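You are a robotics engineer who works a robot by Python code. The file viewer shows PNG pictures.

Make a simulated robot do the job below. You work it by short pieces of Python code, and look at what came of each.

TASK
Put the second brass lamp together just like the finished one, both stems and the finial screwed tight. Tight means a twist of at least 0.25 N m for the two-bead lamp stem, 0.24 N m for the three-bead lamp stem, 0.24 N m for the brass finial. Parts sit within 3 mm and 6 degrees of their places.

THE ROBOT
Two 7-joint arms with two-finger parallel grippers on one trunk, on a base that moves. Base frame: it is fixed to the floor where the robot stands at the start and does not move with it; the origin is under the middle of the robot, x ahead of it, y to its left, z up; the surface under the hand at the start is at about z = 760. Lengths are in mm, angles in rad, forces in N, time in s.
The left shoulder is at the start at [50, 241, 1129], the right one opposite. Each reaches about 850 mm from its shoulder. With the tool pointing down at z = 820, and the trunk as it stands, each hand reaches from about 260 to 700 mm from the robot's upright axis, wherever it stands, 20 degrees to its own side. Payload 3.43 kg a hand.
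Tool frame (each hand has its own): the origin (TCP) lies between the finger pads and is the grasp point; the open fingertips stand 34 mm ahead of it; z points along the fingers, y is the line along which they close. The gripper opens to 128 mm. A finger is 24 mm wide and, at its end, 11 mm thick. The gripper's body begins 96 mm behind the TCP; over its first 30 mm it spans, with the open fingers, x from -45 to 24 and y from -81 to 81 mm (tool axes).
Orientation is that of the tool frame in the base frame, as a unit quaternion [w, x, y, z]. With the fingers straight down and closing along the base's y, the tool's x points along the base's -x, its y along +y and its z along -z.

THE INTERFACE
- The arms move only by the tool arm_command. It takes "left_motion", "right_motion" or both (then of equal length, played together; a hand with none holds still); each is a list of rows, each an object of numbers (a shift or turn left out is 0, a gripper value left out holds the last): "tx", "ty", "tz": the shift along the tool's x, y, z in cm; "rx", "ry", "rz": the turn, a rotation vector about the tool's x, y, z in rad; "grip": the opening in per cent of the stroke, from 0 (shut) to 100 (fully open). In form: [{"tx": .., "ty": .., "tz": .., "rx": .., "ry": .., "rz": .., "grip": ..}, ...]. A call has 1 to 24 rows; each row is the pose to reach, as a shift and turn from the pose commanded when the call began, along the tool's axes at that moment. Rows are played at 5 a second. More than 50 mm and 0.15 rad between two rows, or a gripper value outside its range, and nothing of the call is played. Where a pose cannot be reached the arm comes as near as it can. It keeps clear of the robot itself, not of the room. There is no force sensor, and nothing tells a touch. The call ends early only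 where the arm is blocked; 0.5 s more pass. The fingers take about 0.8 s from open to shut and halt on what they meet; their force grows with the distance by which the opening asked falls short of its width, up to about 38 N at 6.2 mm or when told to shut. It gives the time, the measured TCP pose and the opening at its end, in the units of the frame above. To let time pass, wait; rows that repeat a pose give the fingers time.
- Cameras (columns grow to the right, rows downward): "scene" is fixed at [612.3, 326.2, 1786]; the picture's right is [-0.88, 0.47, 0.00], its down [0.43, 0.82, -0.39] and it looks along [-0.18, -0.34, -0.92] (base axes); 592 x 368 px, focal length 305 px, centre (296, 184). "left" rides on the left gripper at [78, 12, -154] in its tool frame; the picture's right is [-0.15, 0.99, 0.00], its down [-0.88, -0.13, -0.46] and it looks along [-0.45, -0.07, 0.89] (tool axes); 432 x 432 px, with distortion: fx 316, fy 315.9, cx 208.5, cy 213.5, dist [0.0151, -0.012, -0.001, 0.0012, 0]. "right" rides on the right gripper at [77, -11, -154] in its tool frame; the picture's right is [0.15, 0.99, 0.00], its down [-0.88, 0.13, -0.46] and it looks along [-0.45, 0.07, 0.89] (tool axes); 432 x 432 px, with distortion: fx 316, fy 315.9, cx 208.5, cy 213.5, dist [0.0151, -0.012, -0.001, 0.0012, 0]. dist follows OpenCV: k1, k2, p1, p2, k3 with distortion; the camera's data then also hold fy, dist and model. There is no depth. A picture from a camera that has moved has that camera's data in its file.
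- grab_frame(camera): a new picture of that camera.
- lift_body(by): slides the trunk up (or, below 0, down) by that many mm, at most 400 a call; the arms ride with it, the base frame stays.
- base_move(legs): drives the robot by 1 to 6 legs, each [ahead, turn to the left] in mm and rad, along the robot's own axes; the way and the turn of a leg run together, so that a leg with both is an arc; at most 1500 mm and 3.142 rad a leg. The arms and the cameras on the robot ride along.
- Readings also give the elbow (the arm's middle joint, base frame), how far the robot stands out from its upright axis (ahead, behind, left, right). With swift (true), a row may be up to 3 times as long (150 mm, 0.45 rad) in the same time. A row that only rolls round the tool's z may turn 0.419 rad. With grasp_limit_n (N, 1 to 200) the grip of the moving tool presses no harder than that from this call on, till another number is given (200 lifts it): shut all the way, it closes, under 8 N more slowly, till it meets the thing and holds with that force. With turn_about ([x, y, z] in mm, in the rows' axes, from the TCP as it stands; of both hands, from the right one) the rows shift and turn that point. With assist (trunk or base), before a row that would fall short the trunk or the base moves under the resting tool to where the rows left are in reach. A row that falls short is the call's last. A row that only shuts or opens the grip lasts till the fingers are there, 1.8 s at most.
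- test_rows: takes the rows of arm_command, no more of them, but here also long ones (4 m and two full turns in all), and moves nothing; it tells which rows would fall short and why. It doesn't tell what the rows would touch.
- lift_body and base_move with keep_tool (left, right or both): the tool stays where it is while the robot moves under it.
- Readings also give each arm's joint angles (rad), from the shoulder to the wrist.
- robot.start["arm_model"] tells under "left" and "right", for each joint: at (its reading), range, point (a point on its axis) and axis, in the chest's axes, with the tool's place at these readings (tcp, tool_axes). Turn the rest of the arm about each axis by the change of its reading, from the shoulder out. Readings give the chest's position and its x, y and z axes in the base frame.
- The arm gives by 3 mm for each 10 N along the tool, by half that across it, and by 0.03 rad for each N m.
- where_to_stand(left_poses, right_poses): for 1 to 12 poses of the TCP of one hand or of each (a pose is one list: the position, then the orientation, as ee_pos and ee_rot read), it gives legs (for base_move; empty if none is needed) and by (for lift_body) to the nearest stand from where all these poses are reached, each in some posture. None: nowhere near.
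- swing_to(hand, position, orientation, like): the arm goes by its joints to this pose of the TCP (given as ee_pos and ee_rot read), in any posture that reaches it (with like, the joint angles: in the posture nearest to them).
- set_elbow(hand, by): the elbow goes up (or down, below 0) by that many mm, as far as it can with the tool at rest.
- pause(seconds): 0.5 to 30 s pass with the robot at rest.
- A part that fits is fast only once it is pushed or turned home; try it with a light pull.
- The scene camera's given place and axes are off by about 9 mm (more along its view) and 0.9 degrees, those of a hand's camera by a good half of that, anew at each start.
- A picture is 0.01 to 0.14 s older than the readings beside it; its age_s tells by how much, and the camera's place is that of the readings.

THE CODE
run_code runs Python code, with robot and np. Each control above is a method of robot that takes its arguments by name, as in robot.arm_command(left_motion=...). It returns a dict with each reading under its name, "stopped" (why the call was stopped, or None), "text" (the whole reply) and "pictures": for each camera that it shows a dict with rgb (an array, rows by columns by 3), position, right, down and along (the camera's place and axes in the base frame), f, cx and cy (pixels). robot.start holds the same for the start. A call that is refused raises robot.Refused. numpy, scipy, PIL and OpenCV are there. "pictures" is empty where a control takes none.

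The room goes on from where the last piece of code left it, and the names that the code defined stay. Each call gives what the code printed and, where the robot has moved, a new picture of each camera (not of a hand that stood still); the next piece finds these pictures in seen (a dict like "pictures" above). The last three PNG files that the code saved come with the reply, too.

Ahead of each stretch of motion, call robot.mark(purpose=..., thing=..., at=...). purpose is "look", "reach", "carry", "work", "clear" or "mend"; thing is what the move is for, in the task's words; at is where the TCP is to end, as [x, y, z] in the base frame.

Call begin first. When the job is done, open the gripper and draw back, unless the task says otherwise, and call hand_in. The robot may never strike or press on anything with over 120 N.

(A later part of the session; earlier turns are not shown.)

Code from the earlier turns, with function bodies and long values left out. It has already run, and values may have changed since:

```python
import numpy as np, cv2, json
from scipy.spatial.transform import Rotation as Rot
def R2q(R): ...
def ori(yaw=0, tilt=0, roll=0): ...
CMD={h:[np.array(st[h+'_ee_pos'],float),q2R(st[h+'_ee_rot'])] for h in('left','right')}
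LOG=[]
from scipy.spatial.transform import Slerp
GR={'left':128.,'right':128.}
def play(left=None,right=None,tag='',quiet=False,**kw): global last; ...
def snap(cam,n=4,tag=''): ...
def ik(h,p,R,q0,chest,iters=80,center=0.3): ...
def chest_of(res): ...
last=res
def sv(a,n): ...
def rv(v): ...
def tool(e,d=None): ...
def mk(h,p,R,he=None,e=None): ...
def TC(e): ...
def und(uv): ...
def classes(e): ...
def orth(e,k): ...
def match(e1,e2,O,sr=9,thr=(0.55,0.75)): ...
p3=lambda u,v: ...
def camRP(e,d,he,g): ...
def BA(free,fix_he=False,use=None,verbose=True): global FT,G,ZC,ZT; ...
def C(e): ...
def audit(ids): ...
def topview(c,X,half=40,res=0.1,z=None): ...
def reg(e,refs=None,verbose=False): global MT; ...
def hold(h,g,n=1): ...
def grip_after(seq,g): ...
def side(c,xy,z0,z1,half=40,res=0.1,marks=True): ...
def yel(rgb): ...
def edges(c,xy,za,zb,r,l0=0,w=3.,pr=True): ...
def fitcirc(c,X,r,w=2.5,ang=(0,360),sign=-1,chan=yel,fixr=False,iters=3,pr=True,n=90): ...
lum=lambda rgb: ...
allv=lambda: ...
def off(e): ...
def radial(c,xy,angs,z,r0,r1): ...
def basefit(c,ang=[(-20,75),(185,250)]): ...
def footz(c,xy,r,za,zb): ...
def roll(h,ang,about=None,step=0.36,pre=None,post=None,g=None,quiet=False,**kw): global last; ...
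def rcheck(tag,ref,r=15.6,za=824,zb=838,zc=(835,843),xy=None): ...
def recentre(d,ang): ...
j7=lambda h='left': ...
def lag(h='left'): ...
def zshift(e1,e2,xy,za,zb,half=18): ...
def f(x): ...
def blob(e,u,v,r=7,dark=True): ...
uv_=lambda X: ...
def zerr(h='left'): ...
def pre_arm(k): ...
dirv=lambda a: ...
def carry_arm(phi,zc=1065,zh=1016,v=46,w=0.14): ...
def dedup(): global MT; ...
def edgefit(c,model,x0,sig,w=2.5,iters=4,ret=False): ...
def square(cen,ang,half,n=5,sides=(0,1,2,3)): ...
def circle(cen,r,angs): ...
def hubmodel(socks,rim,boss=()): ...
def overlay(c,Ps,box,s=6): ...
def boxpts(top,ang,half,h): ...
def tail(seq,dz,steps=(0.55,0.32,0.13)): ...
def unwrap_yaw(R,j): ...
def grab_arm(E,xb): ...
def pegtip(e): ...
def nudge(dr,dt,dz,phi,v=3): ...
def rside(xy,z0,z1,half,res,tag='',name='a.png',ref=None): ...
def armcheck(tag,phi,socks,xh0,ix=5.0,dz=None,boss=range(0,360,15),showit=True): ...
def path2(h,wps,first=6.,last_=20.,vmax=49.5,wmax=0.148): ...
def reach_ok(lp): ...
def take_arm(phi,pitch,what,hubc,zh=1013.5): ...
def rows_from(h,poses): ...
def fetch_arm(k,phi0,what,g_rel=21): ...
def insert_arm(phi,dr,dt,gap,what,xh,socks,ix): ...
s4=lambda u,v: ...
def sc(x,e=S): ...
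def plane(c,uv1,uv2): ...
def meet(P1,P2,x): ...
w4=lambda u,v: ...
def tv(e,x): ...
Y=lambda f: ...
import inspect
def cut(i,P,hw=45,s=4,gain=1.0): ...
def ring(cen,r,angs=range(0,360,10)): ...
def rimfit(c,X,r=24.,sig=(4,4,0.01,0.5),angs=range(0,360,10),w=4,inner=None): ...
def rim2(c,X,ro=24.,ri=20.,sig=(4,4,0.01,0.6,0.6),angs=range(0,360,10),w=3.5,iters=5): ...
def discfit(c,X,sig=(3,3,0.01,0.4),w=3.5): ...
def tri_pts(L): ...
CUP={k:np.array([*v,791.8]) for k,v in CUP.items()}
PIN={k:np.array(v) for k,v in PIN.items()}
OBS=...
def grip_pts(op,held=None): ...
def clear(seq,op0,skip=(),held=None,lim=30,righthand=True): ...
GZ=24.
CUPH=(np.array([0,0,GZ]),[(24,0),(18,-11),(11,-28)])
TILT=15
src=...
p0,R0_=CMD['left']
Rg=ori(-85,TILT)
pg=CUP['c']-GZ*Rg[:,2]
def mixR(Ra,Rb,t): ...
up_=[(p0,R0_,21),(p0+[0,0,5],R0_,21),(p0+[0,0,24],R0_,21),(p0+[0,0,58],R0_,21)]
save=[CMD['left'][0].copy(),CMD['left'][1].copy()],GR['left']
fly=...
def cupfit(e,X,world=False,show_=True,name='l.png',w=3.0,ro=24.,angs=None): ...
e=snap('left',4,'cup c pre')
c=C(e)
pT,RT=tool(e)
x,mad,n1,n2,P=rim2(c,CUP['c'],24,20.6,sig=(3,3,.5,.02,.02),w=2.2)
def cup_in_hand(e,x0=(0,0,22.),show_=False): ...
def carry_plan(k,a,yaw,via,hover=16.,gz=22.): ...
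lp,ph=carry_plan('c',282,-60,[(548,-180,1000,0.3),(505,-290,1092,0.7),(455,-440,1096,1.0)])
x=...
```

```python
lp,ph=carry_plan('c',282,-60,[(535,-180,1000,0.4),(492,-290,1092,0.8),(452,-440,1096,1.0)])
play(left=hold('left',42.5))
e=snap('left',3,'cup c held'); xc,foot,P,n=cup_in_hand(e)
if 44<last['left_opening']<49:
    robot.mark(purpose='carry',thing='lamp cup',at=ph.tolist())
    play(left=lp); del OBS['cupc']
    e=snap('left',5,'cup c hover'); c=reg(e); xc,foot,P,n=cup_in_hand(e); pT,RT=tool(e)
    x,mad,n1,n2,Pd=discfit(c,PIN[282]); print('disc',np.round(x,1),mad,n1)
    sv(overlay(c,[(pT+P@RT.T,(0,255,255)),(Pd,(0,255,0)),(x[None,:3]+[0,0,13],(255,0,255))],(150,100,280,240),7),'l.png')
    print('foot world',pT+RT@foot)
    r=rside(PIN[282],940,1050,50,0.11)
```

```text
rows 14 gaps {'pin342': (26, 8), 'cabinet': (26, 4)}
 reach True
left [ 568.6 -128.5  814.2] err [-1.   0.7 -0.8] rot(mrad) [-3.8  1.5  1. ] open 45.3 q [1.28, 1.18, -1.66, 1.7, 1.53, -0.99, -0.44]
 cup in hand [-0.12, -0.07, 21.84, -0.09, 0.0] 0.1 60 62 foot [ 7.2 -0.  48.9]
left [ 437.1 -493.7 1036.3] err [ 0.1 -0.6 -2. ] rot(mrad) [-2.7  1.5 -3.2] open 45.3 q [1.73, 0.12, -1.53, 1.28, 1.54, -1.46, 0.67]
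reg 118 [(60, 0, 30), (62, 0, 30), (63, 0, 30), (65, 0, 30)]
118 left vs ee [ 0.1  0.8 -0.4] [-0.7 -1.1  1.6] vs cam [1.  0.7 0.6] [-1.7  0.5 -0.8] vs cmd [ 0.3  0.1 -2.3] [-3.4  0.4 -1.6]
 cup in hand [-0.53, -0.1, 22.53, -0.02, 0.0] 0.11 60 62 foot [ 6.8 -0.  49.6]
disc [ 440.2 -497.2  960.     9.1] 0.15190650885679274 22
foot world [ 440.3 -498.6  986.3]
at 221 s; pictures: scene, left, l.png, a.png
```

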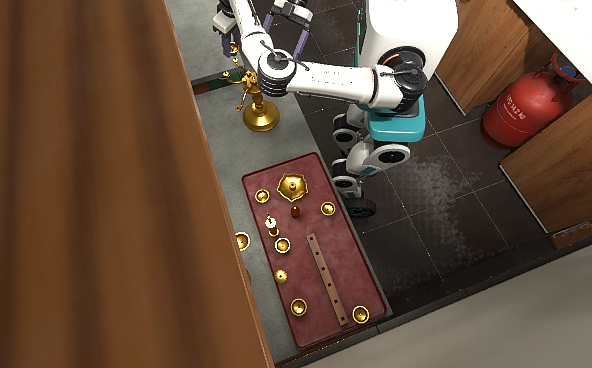

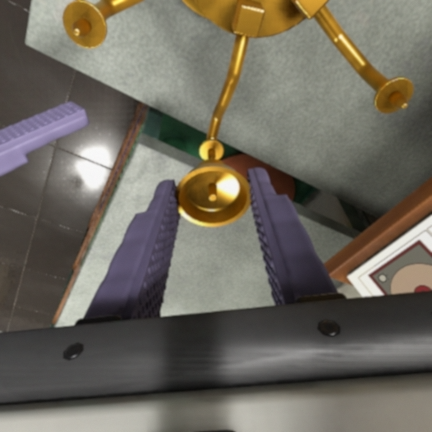

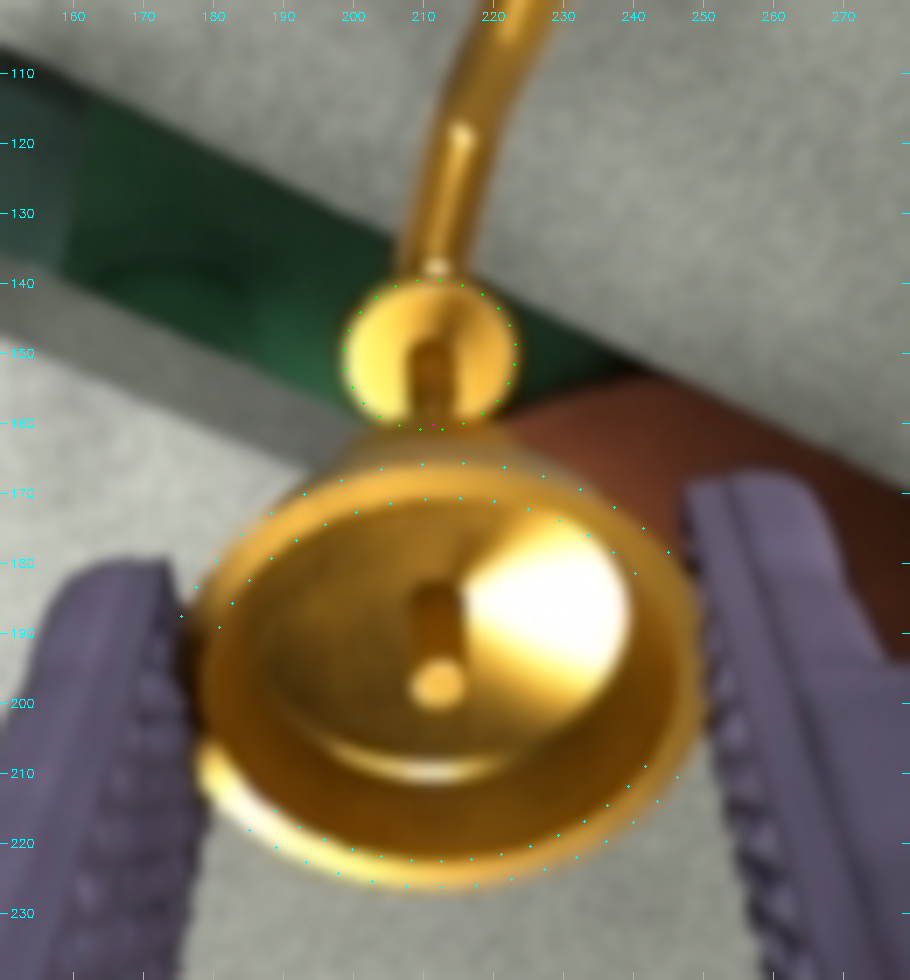

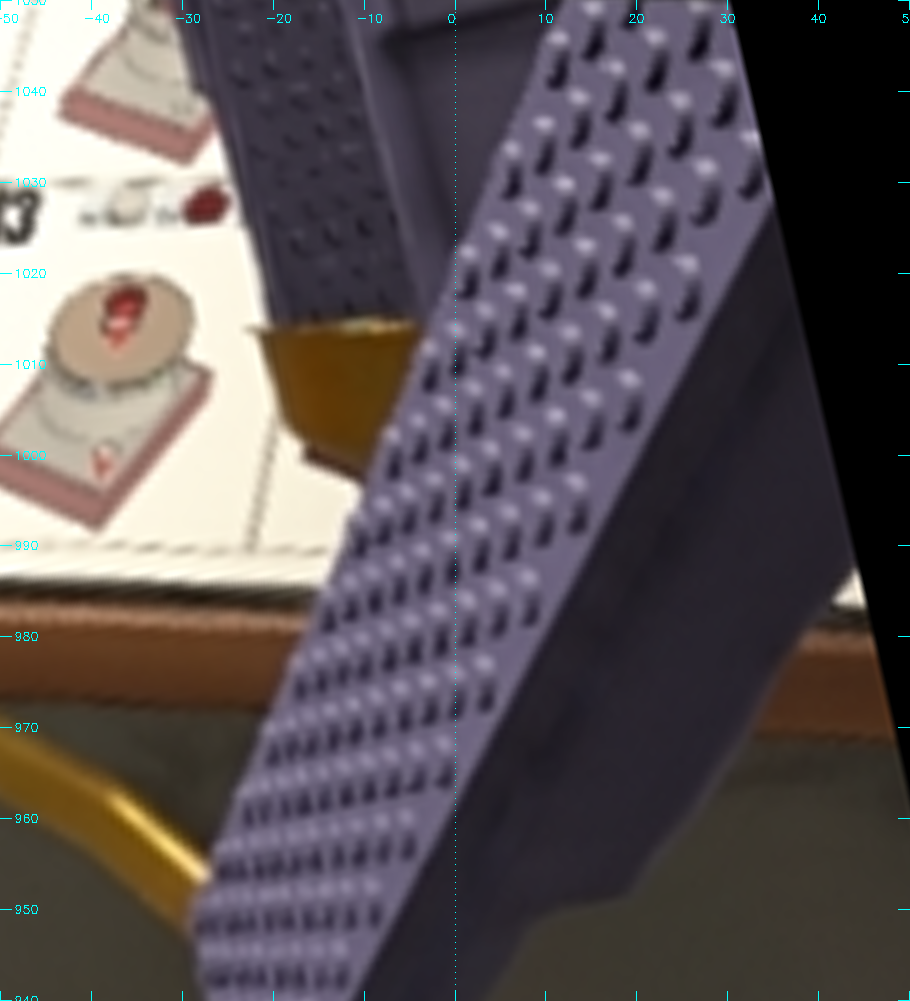

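```python
PV={a:[] for a in PIN}
def addview(a,i,pr=True):
    c=C(LOG[i]); x,mad,n1,n2,P=discfit(c,PIN[a])
    if pr: print(a,i,np.round(x,1),round(mad,2),n1)
    if n1>=17 and mad<0.3: PV[a].append((c,x))
for a,ids in {282:(96,98,100,118),342:(80,82,88,90,92,118),222:(104,106,108,112,118),42:(70,72,74,80,82,84),102:(96,98,104,106,108,110,112)}.items():
    for i in ids: addview(a,i,pr=(i==118))
    print('==>',a,*tri_pts(PV[a]))
```

```text
282 118 [ 440.2 -497.2  960.     9.1] 0.15 22
==> 282 [ 440.  -496.9  961.4] [0.6 0.2 0.4 0.4]
342 118 [ 501.9 -409.  1010.     8.5] 0.2 22
==> 342 [ 500.7 -407.3 1010.5] [1.  0.8 0.5 0.6 0.3 1.8]
222 118 [ 354.8 -432.3 1010.     8.8] 0.43 22
==> 222 [ 354.9 -431.1 1011.9] [0.9 0.3 0.3 0.5]
==> 42 [ 511.5 -299.2  960. ] [0.5 0.1 0.7 0.5 0.2 0.6]
==> 102 [ 407.5 -296.5 1015.7] [0.4 0.7 0.3 0.1 0.5 0.3 0.4]
at 221 s; pictures: none, as the robot has not moved
```

```python
def lower(d,dz,fr=(0.2,0.5,0.8,1.0),h='left'):
    p0,R0_=CMD[h]; d=np.array([d[0],d[1],0.])
    return play(**{h:[(p0+d*min(1,2.2*f)+[0,0,-dz*f],R0_,None) for f in fr]})
def cupcheck(a,tag,xc0,show_=True,disc=False):
    e=snap('left',5,tag); c=reg(e); xc,foot,P,n=cup_in_hand(e,xc0[:3]); pT,RT=tool(e); fw=pT+RT@foot
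    ov=[(pT+P@RT.T,(0,255,255))]
    if disc:
        x,mad,n1,n2,Pd=discfit(c,PIN[a]); print(' disc',np.round(x,1),round(mad,2),n1); ov+=[(Pd,(0,255,0)),(x[None,:3]+[0,0,13],(255,0,255))]
    else: x=PIN[a]; ov+=[(ring(x,8.8)[0],(0,255,0))]
    print(' foot',np.round(fw,1),'foot-pin',np.round(fw-x[:3]-0.3*dirv(a),1),'zerr %.1f'%zerr())
    if show_: sv(overlay(c,ov,(150,100,280,240),6),'l.png')
    return e,xc,fw,x[:3]
PIN[282]=np.array([440.0,-497.0,961.])
robot.mark(purpose='carry',thing='lamp cup',at=(CMD['left'][0]+[0,1,-25]).tolist())
lower((-0.1,1.0),17.5)
e,xc,fw,_=cupcheck(282,'cup c on',xc)
```

```text
left [ 436.1 -494.  1020.7] err [-0.8 -1.9 -0.1] rot(mrad) [-2.7  1.5 -3.2] open 45.3 q [1.7, 0.12, -1.54, 1.29, 1.52, -1.44, 0.68]
reg 120 [(118, 0, 30), (60, 0, 30), (62, 0, 30), (63, 0, 30)]
120 left vs ee [ 0.6  1.4 -1. ] [-0.   0.2  0.7] vs cam [ 1.2 -0.6  0.6] [-0.2  1.6 -1.5] vs cmd [-0.1 -0.6 -1.1] [-2.8  1.6 -2.5]
 cup in hand [-0.54, -0.11, 22.55, -0.04, 0.0] 0.1 60 62 foot [ 6.8 -0.  49.6]
 foot [ 439.8 -498.3  970. ] foot-pin [-0.3 -1.   9. ] zerr -0.1
at 222 s; pictures: scene, left, l.png
```

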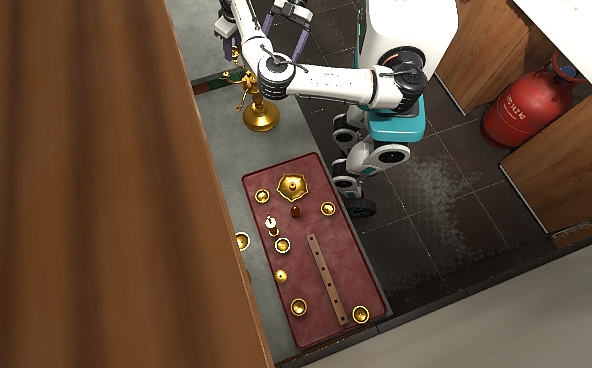

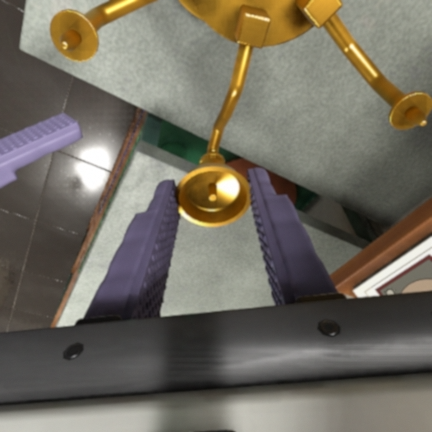

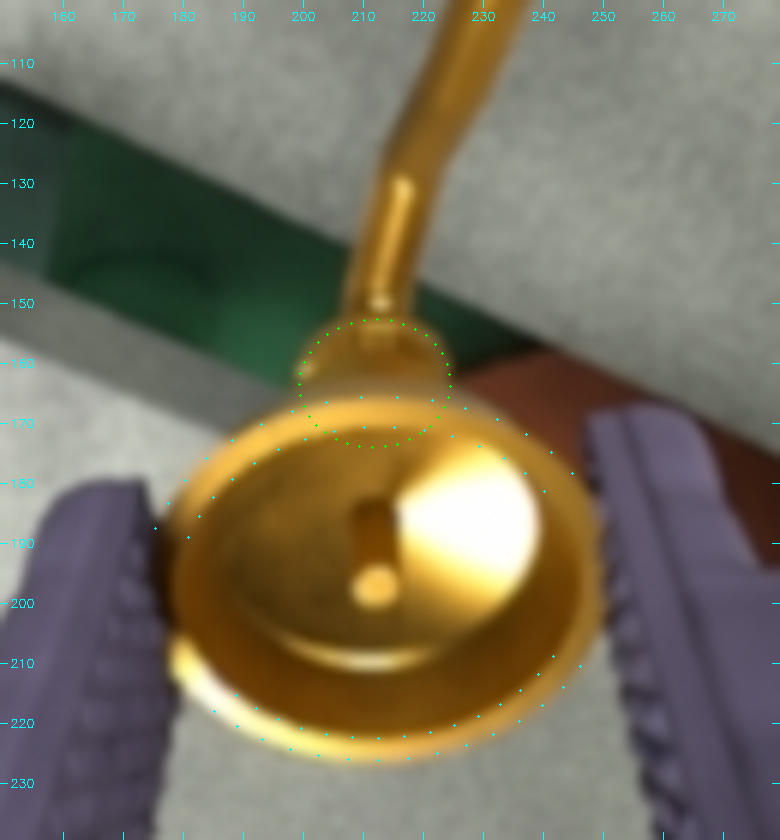

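```python
lower((0.2,0.6),9.2,fr=(0.3,0.65,0.9,1.0))
e,xc,fw,_=cupcheck(282,'cup c home',xc)
r=rside(PIN[282],930,1030,50,0.13)
```

```text
left [ 437.1 -491.6 1011.5] err [ 0.  -0.1 -0.1] rot(mrad) [-2.7  1.5 -3.2] open 45.3 q [1.69, 0.13, -1.55, 1.3, 1.51, -1.43, 0.69]
reg 121 [(120, 0, 30), (118, 0, 30), (60, 0, 30), (62, 0, 30)]
121 left vs ee [-0.1 -0.4  0.5] [ 0.1 -0.   1. ] vs cam [-0.1  1.3  0.9] [-1.3  2.2 -1.9] vs cmd [-0.  -0.5  0.5] [-2.6  1.5 -2.2]
 cup in hand [-0.49, -0.12, 22.46, -0.04, 0.0] 0.1 58 62 foot [ 6.8 -0.  49.5]
 foot [ 440.  -497.5  962.5] foot-pin [-0.  -0.2  1.5] zerr -0.1
at 223 s; pictures: scene, left, l.png, a.png
```

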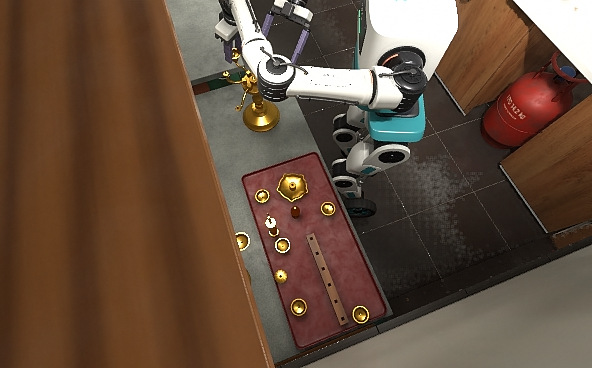

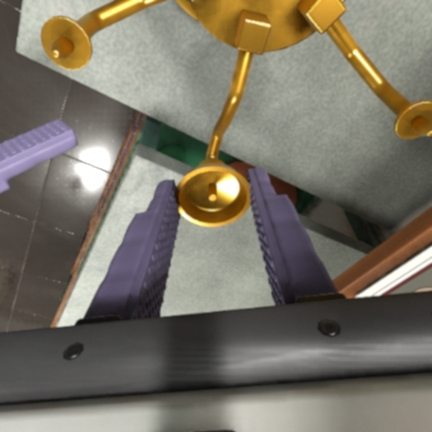

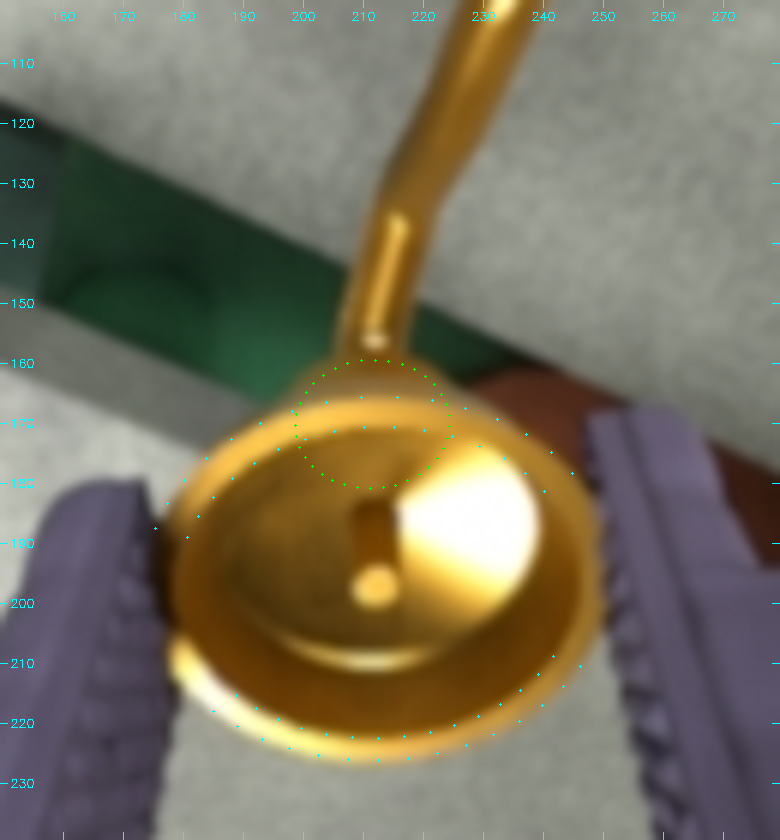

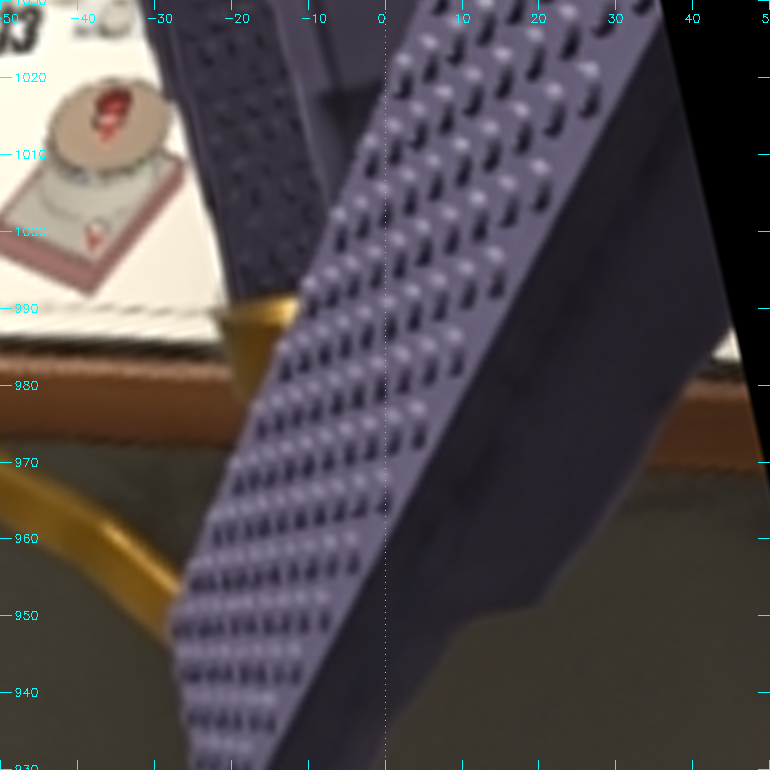

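```python
lower((0,0),2.0,fr=(1.0,))
z1=zerr(); e1=snap('left',3,'seat'); xc1,foot1,P,n=cup_in_hand(e1,xc[:3])
robot.mark(purpose='clear',thing='lamp cup',at=(CMD['left'][0]+[0,0,60]).tolist())
play(left=hold('left',62))
e=snap('left',5,'cup c free'); c=reg(e); xc,foot,P,n=cup_in_hand(e,xc[:3]); pT,RT=tool(e); print(pT+RT@xc[:3], RT@n)
sv(overlay(c,[(pT+P@RT.T,(0,255,255))],(150,100,280,240),6),'l.png')
```

```text
left [ 437.1 -492.6 1009.4] err [ 0.  -1.1 -0.2] rot(mrad) [-5.4  0.8 -3.3] open 45.3 q [1.68, 0.13, -1.55, 1.3, 1.5, -1.43, 0.69]
 cup in hand [-0.44, -0.12, 22.35, -0.07, 0.0] 0.1 57 62 foot [ 6.9 -0.  49.4]
left [ 437.1 -491.6 1007.1] err [ 0.  -0.1 -2.5] rot(mrad) [-2.7  1.5 -3.2] open 62.2 q [1.68, 0.13, -1.55, 1.3, 1.5, -1.42, 0.69]
reg 124 [(121, 0, 30), (120, 0, 30), (118, 0, 30), (60, 0, 30)]
124 left vs ee [-0.1 -0.5  1.2] [0.3 0.2 0.5] vs cam [ 0.3 -0.1  0.9] [ 0.1  1.2 -2.3] vs cmd [-0.1 -0.6 -1.3] [-2.5  1.6 -2.7]
 cup in hand [-1.49, -0.42, 23.82, 0.09, -0.0] 0.36 40 90 foot [ 5.8 -0.3 50.9]
[ 440.4 -499.   985.7] [ 0. -0.  1.]
at 225 s; pictures: scene, left, l.png
```

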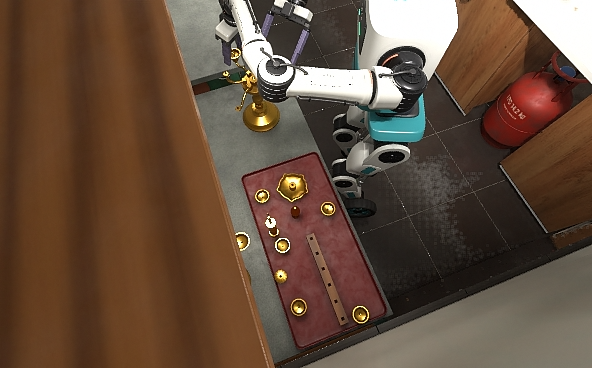

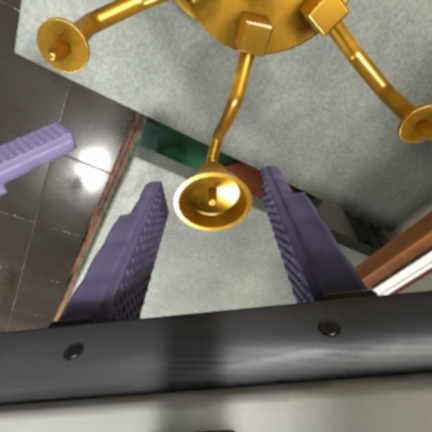

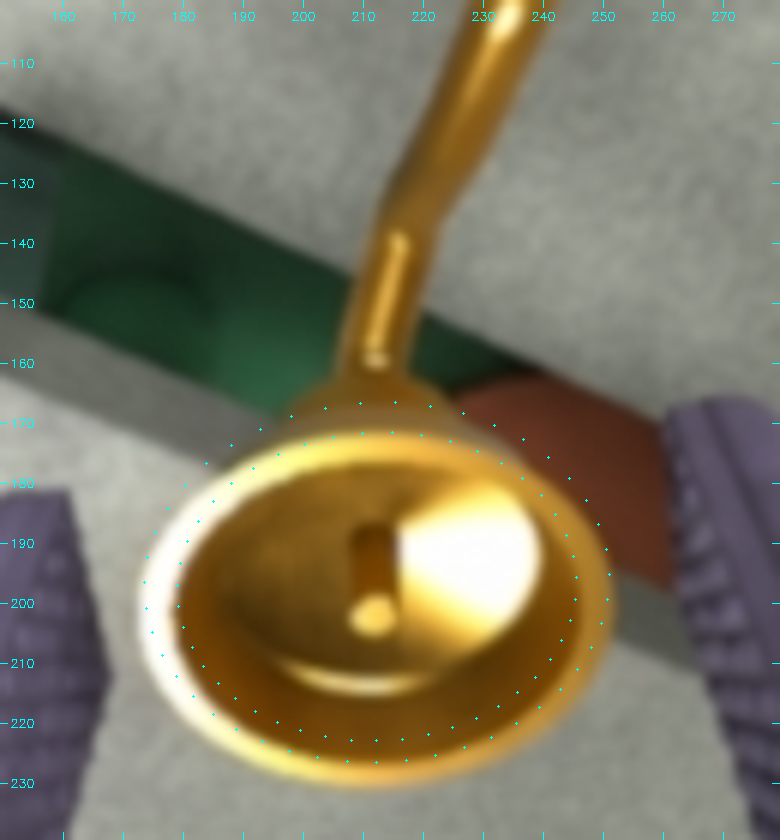

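```python
xc,foot,P,n=cup_in_hand(e,(-2.0,-0.5,21.)); print(pT+RT@xc[:3], RT@n)
OBS['pin282']=(440.3,-498,24.5,940,990)
def go_plan(k,yaw,via,rise=45.,op=64):
    p0,R0_=CMD['left']; Rg=ori(yaw,TILT); pg=CUP[k]-23*Rg[:,2]
    wps=[(p0+[0,0,rise],R0_,op)]+[(np.array(v[:3],float),mixR(R0_,Rg,v[3]),op) for v in via]+[(pg+[0,0,50],Rg,op),(pg,Rg,op)]
    lp=path2('left',wps); clear(lp[2:],op,skip=('cup'+k,)); print(' reach',reach_ok(lp),len(lp)); return lp,pg
lp,pg=go_plan('b',-62,[(450,-440,1082,0.),(490,-270,1050,0.4),(545,-100,940,0.9)])
for x in lp: print(np.round(x[0]),end='')
```

```text
cup in hand [-3.13, -0.68, 21.0, 0.88, -0.0] 0.3 89 90 foot [ 4.2 -0.6 48. ]
[ 440.6 -499.8  988.8] [ 0. -0.  1.]
  rows 15 gaps {'stud3': (14, 14), 'dish': (9, 14), 'pin342': (23, 1)}
 reach True 17
[ 437. -491. 1016.][ 437. -491. 1035.][ 442. -472. 1073.][ 453. -427. 1082.][ 464. -380. 1077.][ 474. -333. 1067.][ 485. -288. 1055.][ 498. -243. 1040.][ 511. -202. 1020.][ 524. -163.  994.][ 536. -126.  965.][548. -92. 932.][558. -61. 897.][562. -50. 851.][562. -50. 827.][562. -50. 818.][562. -50. 814.]
at 225 s; pictures: scene
```

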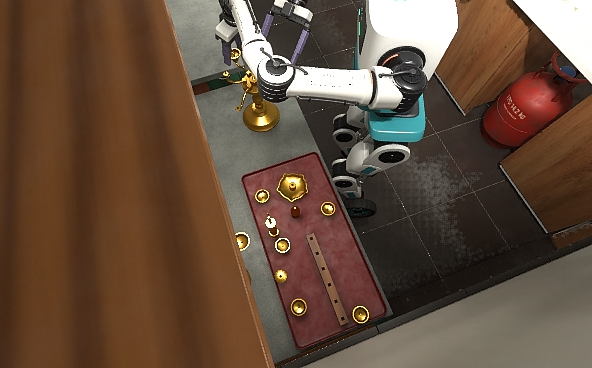

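```python
lp,pg=go_plan('b',-42,[(450,-440,1082,0.),(490,-270,1050,0.4),(545,-100,940,0.9)])
def go_do(k,lp,pg):
    robot.mark(purpose='reach',thing='lamp cup',at=pg.tolist())
    r=play(left=lp)
    e=snap('left',4,'cup %s pre'%k); c=C(e); pT,RT=tool(e)
    x,mad,n1,n2,P=rim2(c,CUP[k],24,20.6,sig=(3,3,.5,.02,.02),w=2.2); it=(x[:3]-pT)@RT; print(np.round(x,1),round(mad,2),n1,n2,'in tool',np.round(it,1))
    sv(overlay(c,[(P,(0,255,255))],(120,110,300,290),3),'b.png')
    return it,(not r['stopped']) and n1>60 and mad<0.2 and abs(it[0])<3.5 and abs(it[1])<3
it,ok=go_do('b',lp,pg); print(ok)
lp,ph=carry_plan('b',342,-50,[(545,-100,960,0.2),(510,-220,1075,0.7),(496,-350,1112,1.0)],gz=it[2])
for x in lp: print(np.round(x[0]),end='')
```

```text
rows 15 gaps {'dish': (20, 14), 'pin342': (23, 1)}
 reach True 17
left [560.1 -51.  813.8] err [-0.1 -0.1 -0.2] rot(mrad) [ 1.3 -0.7  1.1] open 64.3 q [1.32, 1.41, -1.77, 1.92, 1.24, -0.93, 0.44]
[564.3 -53.6 792.4  24.   20.6] 0.11 71 72 in tool [ 0.6  0.4 21.7]
True
  rows 13 gaps {'cabinet': (24, 10)}
 reach True
[560. -51. 820.][560. -51. 839.][558. -57. 886.][551. -79. 929.][ 543. -105.  968.][ 534. -134. 1005.][ 523. -167. 1039.][ 513. -205. 1067.][ 506. -248. 1087.][ 499. -293. 1103.][ 496. -340. 1112.][ 497. -388. 1111.][ 497. -403. 1101.][ 497. -403. 1091.][ 497. -403. 1088.]
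at 229 s; pictures: scene, left, b.png
```

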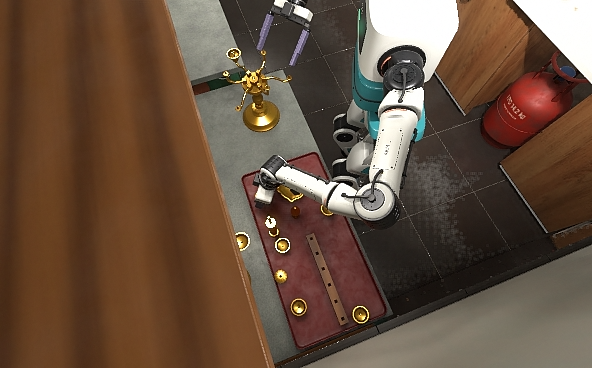

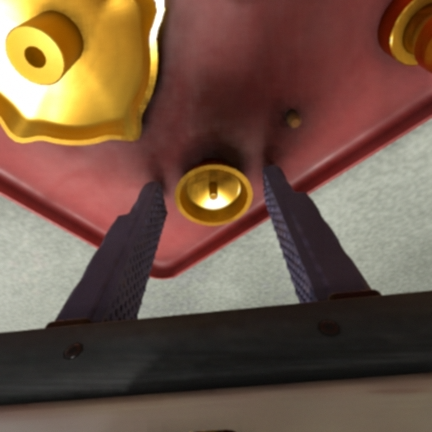

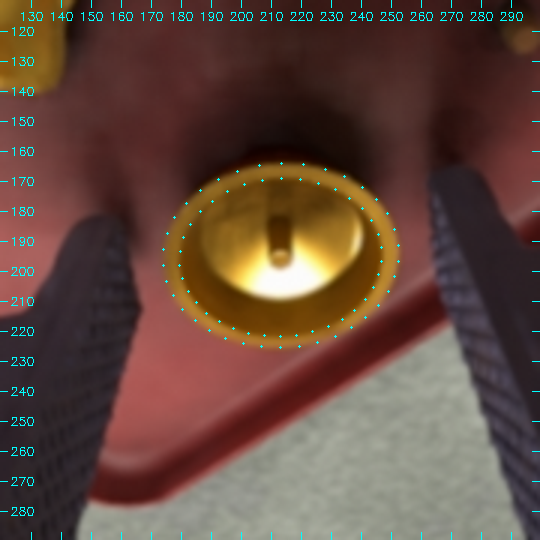

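```python
def carry_do(k,a,lp,ph,it):
    play(left=hold('left',42.5))
    e=snap('left',3,'cup %s held'%k); xc,foot,P,n=cup_in_hand(e,(it[0],0,it[2]))
    if not 44<last['left_opening']<49: print('BAD GRIP'); return None
    robot.mark(purpose='carry',thing='lamp cup',at=ph.tolist())
    play(left=lp); OBS.pop('cup'+k,None)
    e,xc,fw,x=cupcheck(a,'cup %s hover'%k,xc,disc=True)
    addview(a,e['id'],pr=False)
    if len(PV[a])>1: print(' tri',*tri_pts(PV[a]))
    r=rside(PIN[a],PIN[a][2]-30,PIN[a][2]+70,45,0.12)
    return e,xc,fw,x,r
e,xc,fw,x,r=carry_do('b',342,lp,ph,it)
```

```text
left [560.1 -51.1 814. ] err [-0.1 -0.2 -0. ] rot(mrad) [-0.6  0.   0.8] open 46.0 q [1.32, 1.41, -1.77, 1.92, 1.25, -0.93, 0.44]
 cup in hand [0.97, -0.01, 21.71, -0.06, -0.0] 0.1 59 62 foot [ 8.2 -0.  48.8]
left [ 495.8 -402.6 1088.2] err [-1.3  0.1  0.3] rot(mrad) [-2.9  1.8 -2.7] open 46.0 q [1.81, 0.39, -1.5, 1.44, 1.59, -1.57, 0.74]
reg 127 [(51, 0, 30), (53, 0, 30), (55, 0, 30), (60, 0, 30)]
127 left vs ee [ 0.2  0.2 -1. ] [-0.1  0.1  1. ] vs cam [ 0.7 -0.1  0.5] [-2.4 -1.6 -0.8] vs cmd [-1.   0.3 -0.7] [-3.   1.9 -1.7]
 cup in hand [0.25, -0.26, 23.17, 0.13, -0.0] 0.24 51 62 foot [ 7.5 -0.2 50.2]
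 disc [ 501.4 -409.3 1010.     8.5] 0.35 20
 foot [ 499.5 -407.  1036.8] foot-pin [-2.2  2.4 26.8] zerr 0.3
 tri [ 500.7 -407.3 1010.5] [1.  0.8 0.5 0.6 0.3 1.8]
at 233 s; pictures: scene, left, l.png, a.png
```

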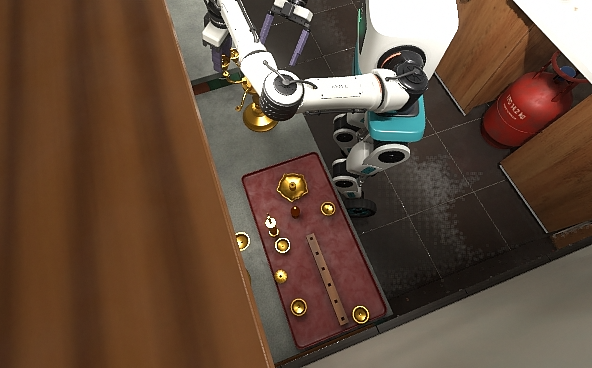

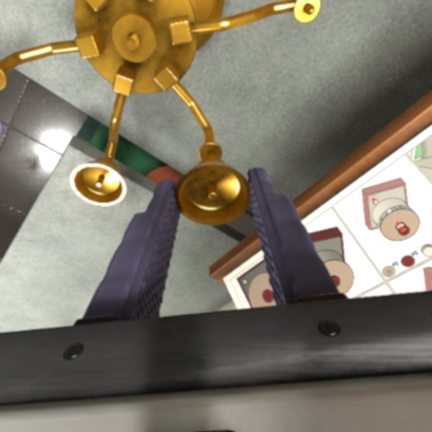

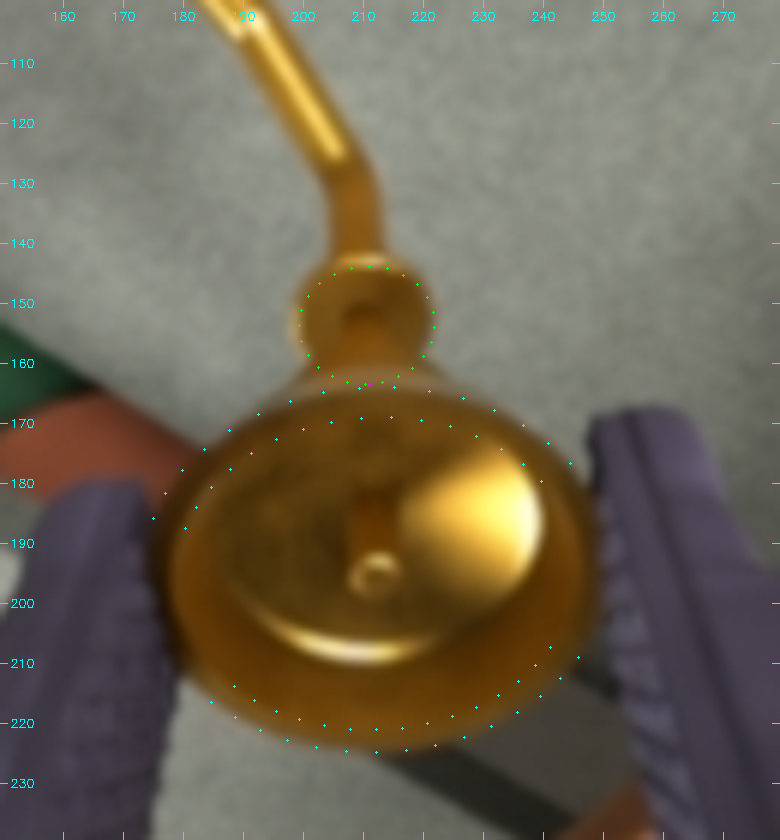

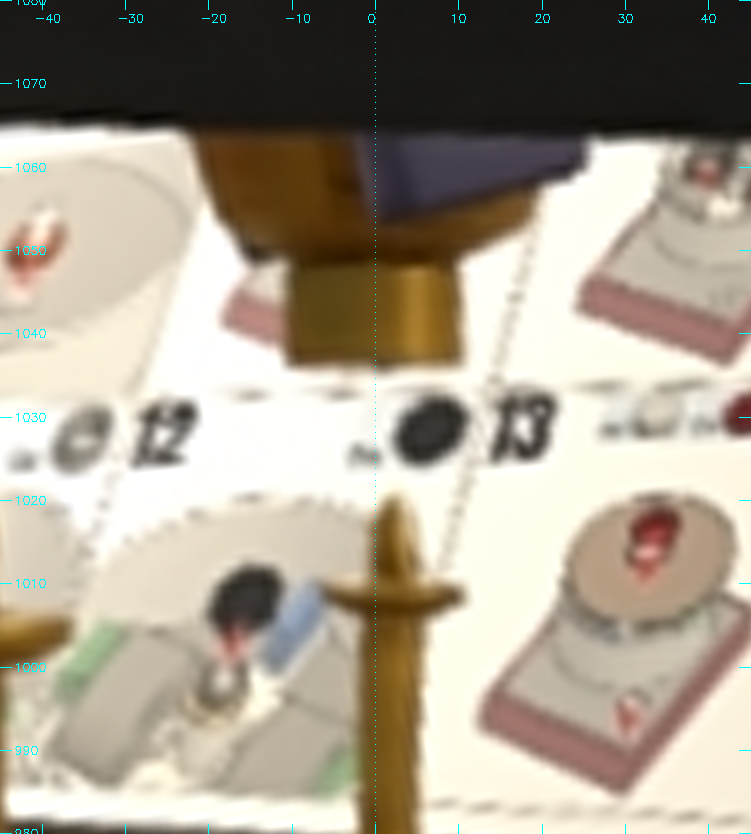

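```python
PIN[342]=np.array([501.0,-409.0,1010.3])
robot.mark(purpose='carry',thing='lamp cup',at=(CMD['left'][0]+[1.6,-2,-27]).tolist())
lower((1.5,-1.9),17.)
e,xc,fw,_=cupcheck(342,'cup b on',xc,show_=False)
r=rside(PIN[342],990,1050,30,0.08)
```

```text
left [ 497.3 -405.5 1071.5] err [-1.3 -0.9  0.6] rot(mrad) [-3.   2.2 -0.1] open 46.0 q [1.78, 0.39, -1.51, 1.46, 1.57, -1.54, 0.75]
reg 129 [(127, 0, 30), (51, 0, 30), (53, 0, 30), (60, 0, 30)]
129 left vs ee [-1.2  1.4 -1.2] [-0.3 -1.1 -0.8] vs cam [ 0.2 -0.1  0.7] [-2.5 -1.6 -0.8] vs cmd [-2.5  0.5 -0.6] [-3.3  1.1 -0.9]
 cup in hand [0.43, -0.33, 22.53, -0.03, -0.0] 0.2 55 62 foot [ 7.7 -0.2 49.6]
 foot [ 499.4 -408.6 1020.5] foot-pin [-1.9  0.5 10.2] zerr 0.6
at 235 s; pictures: scene, left, a.png
```

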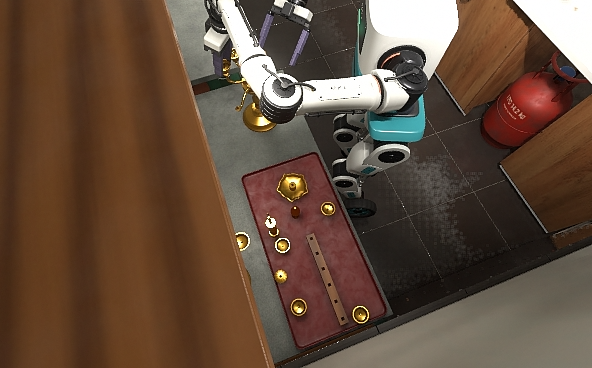

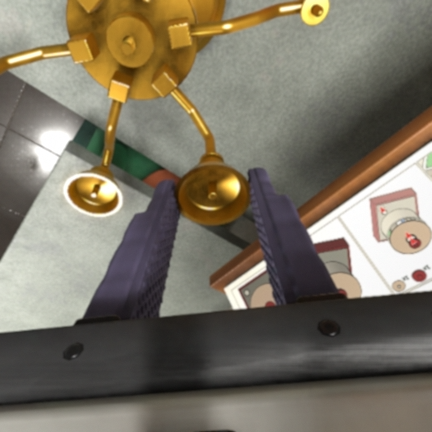

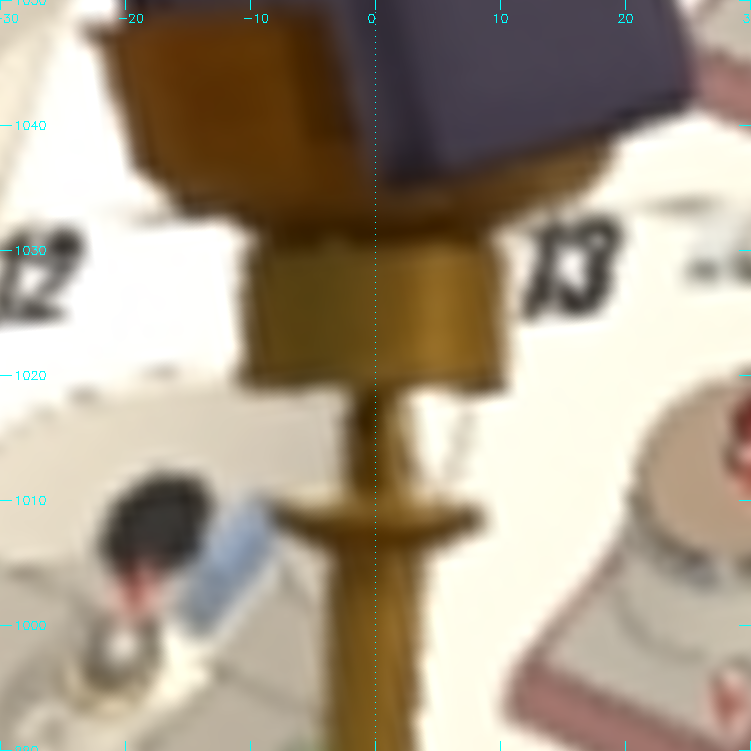

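```python
lower((0.95,0.1),9.4,fr=(0.3,0.65,0.9,1.0))
e,xc,fw,_=cupcheck(342,'cup b home',xc,show_=False)
r=rside(PIN[342],990,1050,30,0.08)
```

```text
left [ 498.3 -405.7 1062.5] err [-1.2 -1.2  1. ] rot(mrad) [-3.   2.2 -0.1] open 46.0 q [1.76, 0.4, -1.51, 1.46, 1.56, -1.53, 0.75]
reg 131 [(129, 0, 30), (127, 0, 30), (51, 0, 30), (53, 0, 30)]
131 left vs ee [-0.7  1.1 -0.3] [ 0.5  0.2 -0.8] vs cam [-0.2  0.2  1.5] [-0.2 -1.1  0. ] vs cmd [-2.  -0.1  0.7] [-2.5  2.4 -0.9]
 cup in hand [0.31, -0.28, 22.75, 0.06, -0.0] 0.18 55 62 foot [ 7.6 -0.2 49.8]
 foot [ 500.9 -409.1 1012.2] foot-pin [-0.4 -0.   1.9] zerr 1.0
at 236 s; pictures: scene, left, a.png
```

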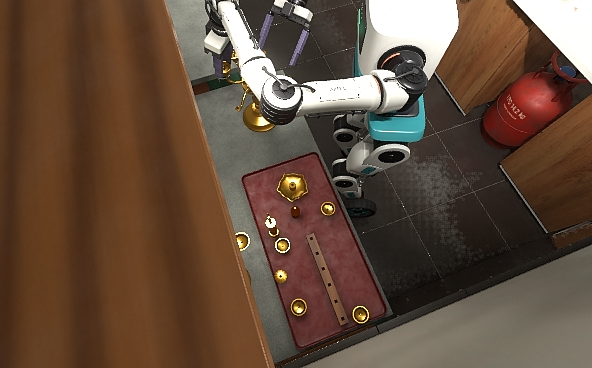

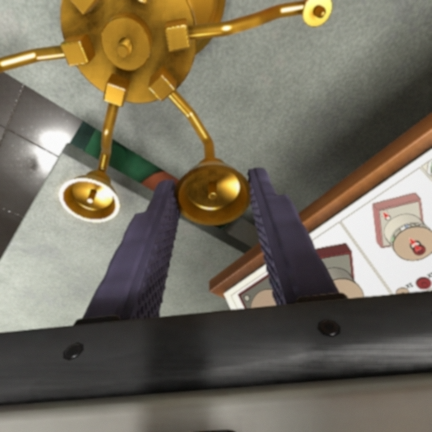

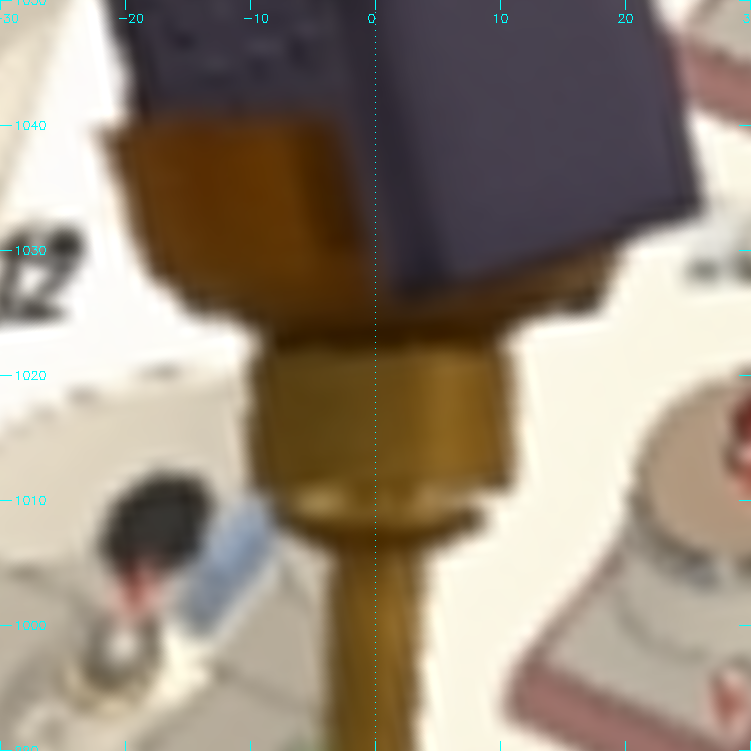

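```python
def set_release(a,dz):
    p0,R0_=CMD['left']; p1=p0-[0,0,dz]
    play(left=[(p1,R0_,None)])
    robot.mark(purpose='clear',thing='lamp cup',at=(p1+[0,0,45]).tolist())
    play(left=hold('left',63))
    OBS['pin%d'%a]=(PIN[a][0],PIN[a][1],25,PIN[a][2]-25,PIN[a][2]+29.5)
set_release(342,1.7)
r=rside(PIN[342],990,1050,30,0.08)
ch=chest_of(last)
for yw in(-50,-70,-90):
    R=ori(yw,TILT); q,e1,e2,mg,_=ik('left',CUP['a']-23*R[:,2],R,[1.3,1.4,-1.7,1.9,1.2,-0.9,-0.3],ch); print(yw,np.round(q,2),round(e1,1),round(mg,2))
lp,pg=go_plan('a',-70,[(480,-340,1108,0.),(440,-150,1060,0.4),(395,50,940,0.9)],rise=35)
for x in lp: print(np.round(x[0]),end='')
```

```text
left [ 499.7 -405.4 1061.1] err [ 0.2 -0.9  1.3] rot(mrad) [-3.8  0.4  0. ] open 46.0 q [1.76, 0.4, -1.51, 1.46, 1.55, -1.52, 0.75]
left [ 499.3 -403.9 1058.8] err [-0.2  0.6 -1. ] rot(mrad) [-3.8  0.4  0. ] open 62.9 q [1.76, 0.4, -1.51, 1.46, 1.55, -1.52, 0.75]
-50 [ 0.4  2.1 -1.5  2.4  0.8 -0.3  0.5] 0.0 0.15
-70 [ 0.3  2.1 -1.4  2.3  1.4 -0.3 -0.4] 0.0 0.23
-90 [ 0.6  2.  -1.5  2.2  1.7 -0.5 -1. ] 0.0 0.3
  rows 16 gaps {}
 reach True 18
[ 500. -405. 1066.][ 500. -405. 1085.][ 489. -371. 1106.][ 476. -324. 1107.][ 466. -278. 1101.][ 457. -232. 1089.][ 448. -187. 1073.][ 438. -143. 1057.][ 429.  -99. 1039.][ 419.  -57. 1018.][410. -16. 994.][402.  22. 966.][393.  56. 933.][386.  87. 897.][383.  98. 851.][383.  98. 827.][383.  98. 818.][383.  98. 814.]
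at 237 s; pictures: scene, left, a.png
```

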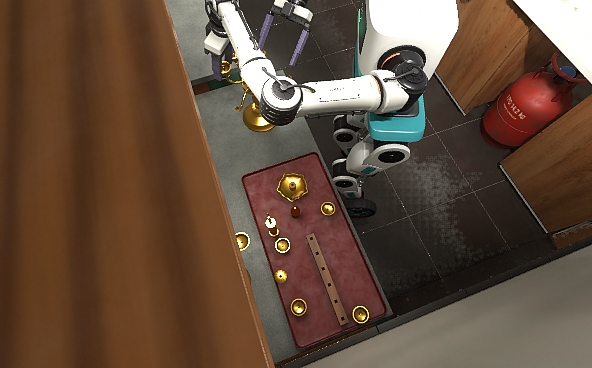

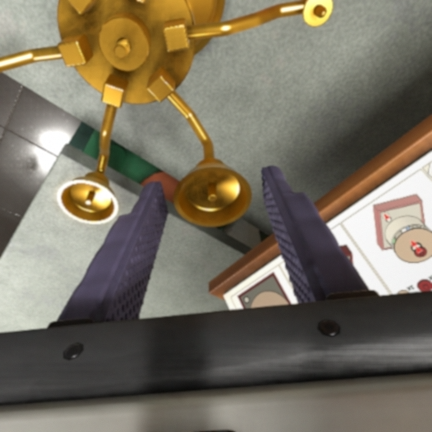

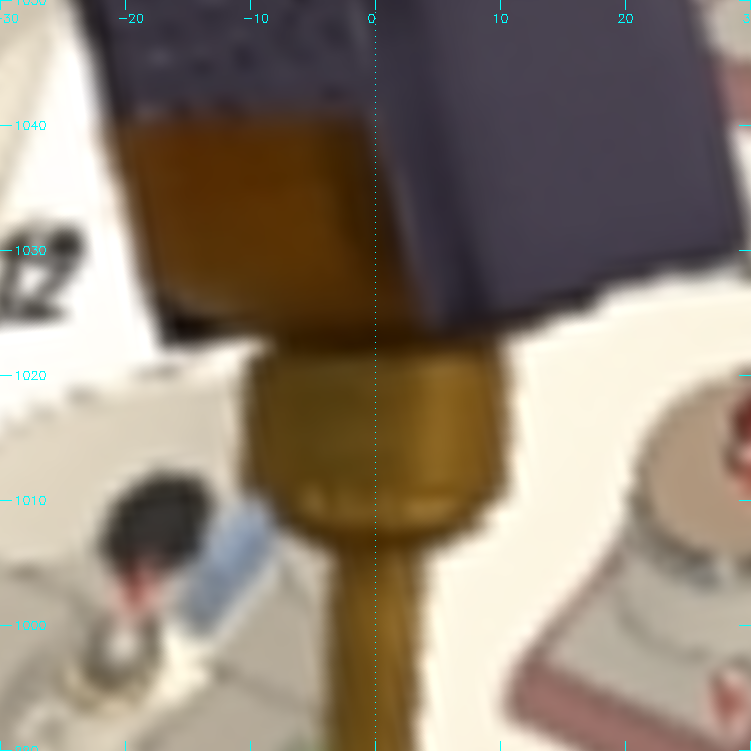

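```python
it,ok=go_do('a',lp,pg); print(ok)
PIN[222]=np.array([354.2,-431.4,1011.])
lp,ph=carry_plan('a',222,-60,[(378,40,960,0.2),(352,-150,1075,0.7),(350,-350,1112,1.0)],gz=it[2])
for x in lp: print(np.round(x[0]),end='')
```

```text
left [383.6  97.6 814.6] err [ 0.1 -0.5  0.6] rot(mrad) [-0.5  0.1  0.9] open 62.9 q [1.6, 2.25, -2.16, 2.29, 1.32, -0.94, -0.62]
[384.9  92.2 793.1  24.   20.6] 0.1 72 72 in tool [ 0.4 -0.3 22.4]
True
  rows 16 gaps {}
left hand would fall short: row 5, 6, 7, 8, 9, 10, 11, 12, 13, 14, 15, 16, 17, 18 (row 5: joint 4 at its end (1 is at the shoulder); short by 36.0 mm and 0.017 rad; another posture of the arm reaches the last pose; with assist the robot looks for a place from which the rows are in reach)
 reach False
[383.  98. 820.][383.  98. 839.][383.  91. 887.][381.  66. 928.][377.  35. 965.][372.  -0. 997.][ 365.  -40. 1025.][ 358.  -82. 1048.][ 353. -126. 1067.][ 352. -172. 1081.][ 351. -219. 1094.][ 350. -266. 1104.][ 350. -314. 1110.][ 350. -363. 1112.][ 351. -411. 1112.][ 351. -426. 1103.][ 351. -426. 1093.][ 351. -426. 1090.]
at 241 s; pictures: scene, left, b.png
```

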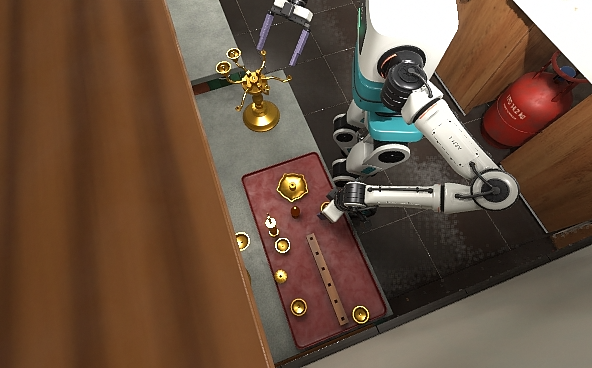

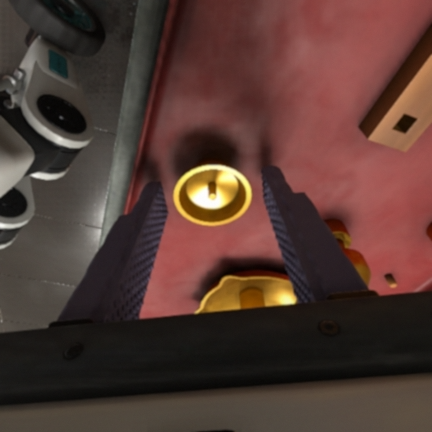

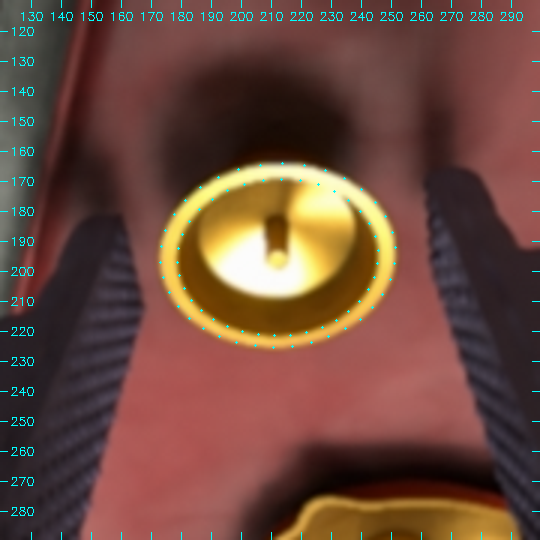

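```python
lp,ph=carry_plan('a',222,-60,[(402,52,930,0.1),(428,-130,1052,0.6),(378,-340,1110,1.0)],gz=it[2])
if reach_ok(lp): e,xc,fw,x,r=carry_do('a',222,lp,ph,it)
```

```text
rows 16 gaps {'pin102': (24, 9)}
 reach True
left [383.6  97.6 814.4] err [ 0.1 -0.5  0.4] rot(mrad) [-0.5  0.1  0.9] open 45.6 q [1.6, 2.25, -2.16, 2.29, 1.32, -0.94, -0.62]
 cup in hand [0.63, -0.06, 22.07, -0.09, 0.0] 0.1 61 62 foot [ 7.9 -0.1 49.1]
left [ 353.8 -426.8 1090.6] err [ 2.5 -0.4  1. ] rot(mrad) [-0.6  2.8  3. ] open 45.6 q [1.88, 0.25, -1.49, 1.7, 1.68, -1.54, 0.98]
reg 136 [(55, 0, 30), (51, 0, 30), (53, 0, 30), (88, 0, 30)]
136 left vs ee [-1.7  1.1 -0.3] [-0.6  1.4 -0.6] vs cam [ 0.9 -0.1 -0.3] [-0.1  0.5 -1.2] vs cmd [0.8 0.7 0.6] [-1.2  4.2  2.5]
 cup in hand [0.32, -0.07, 22.58, -0.02, 0.01] 0.17 57 62 foot [ 7.5  0.  49.6]
 disc [ 353.4 -431.7 1011.     8.9] 0.2 20
 foot [ 354.7 -430.5 1040.4] foot-pin [ 1.5  1.4 29.4] zerr 1.0
 tri [ 353.7 -431.5 1010.5] [0.8 0.3 0.4 0.6 0.5]
at 246 s; pictures: scene, left, l.png, a.png
```

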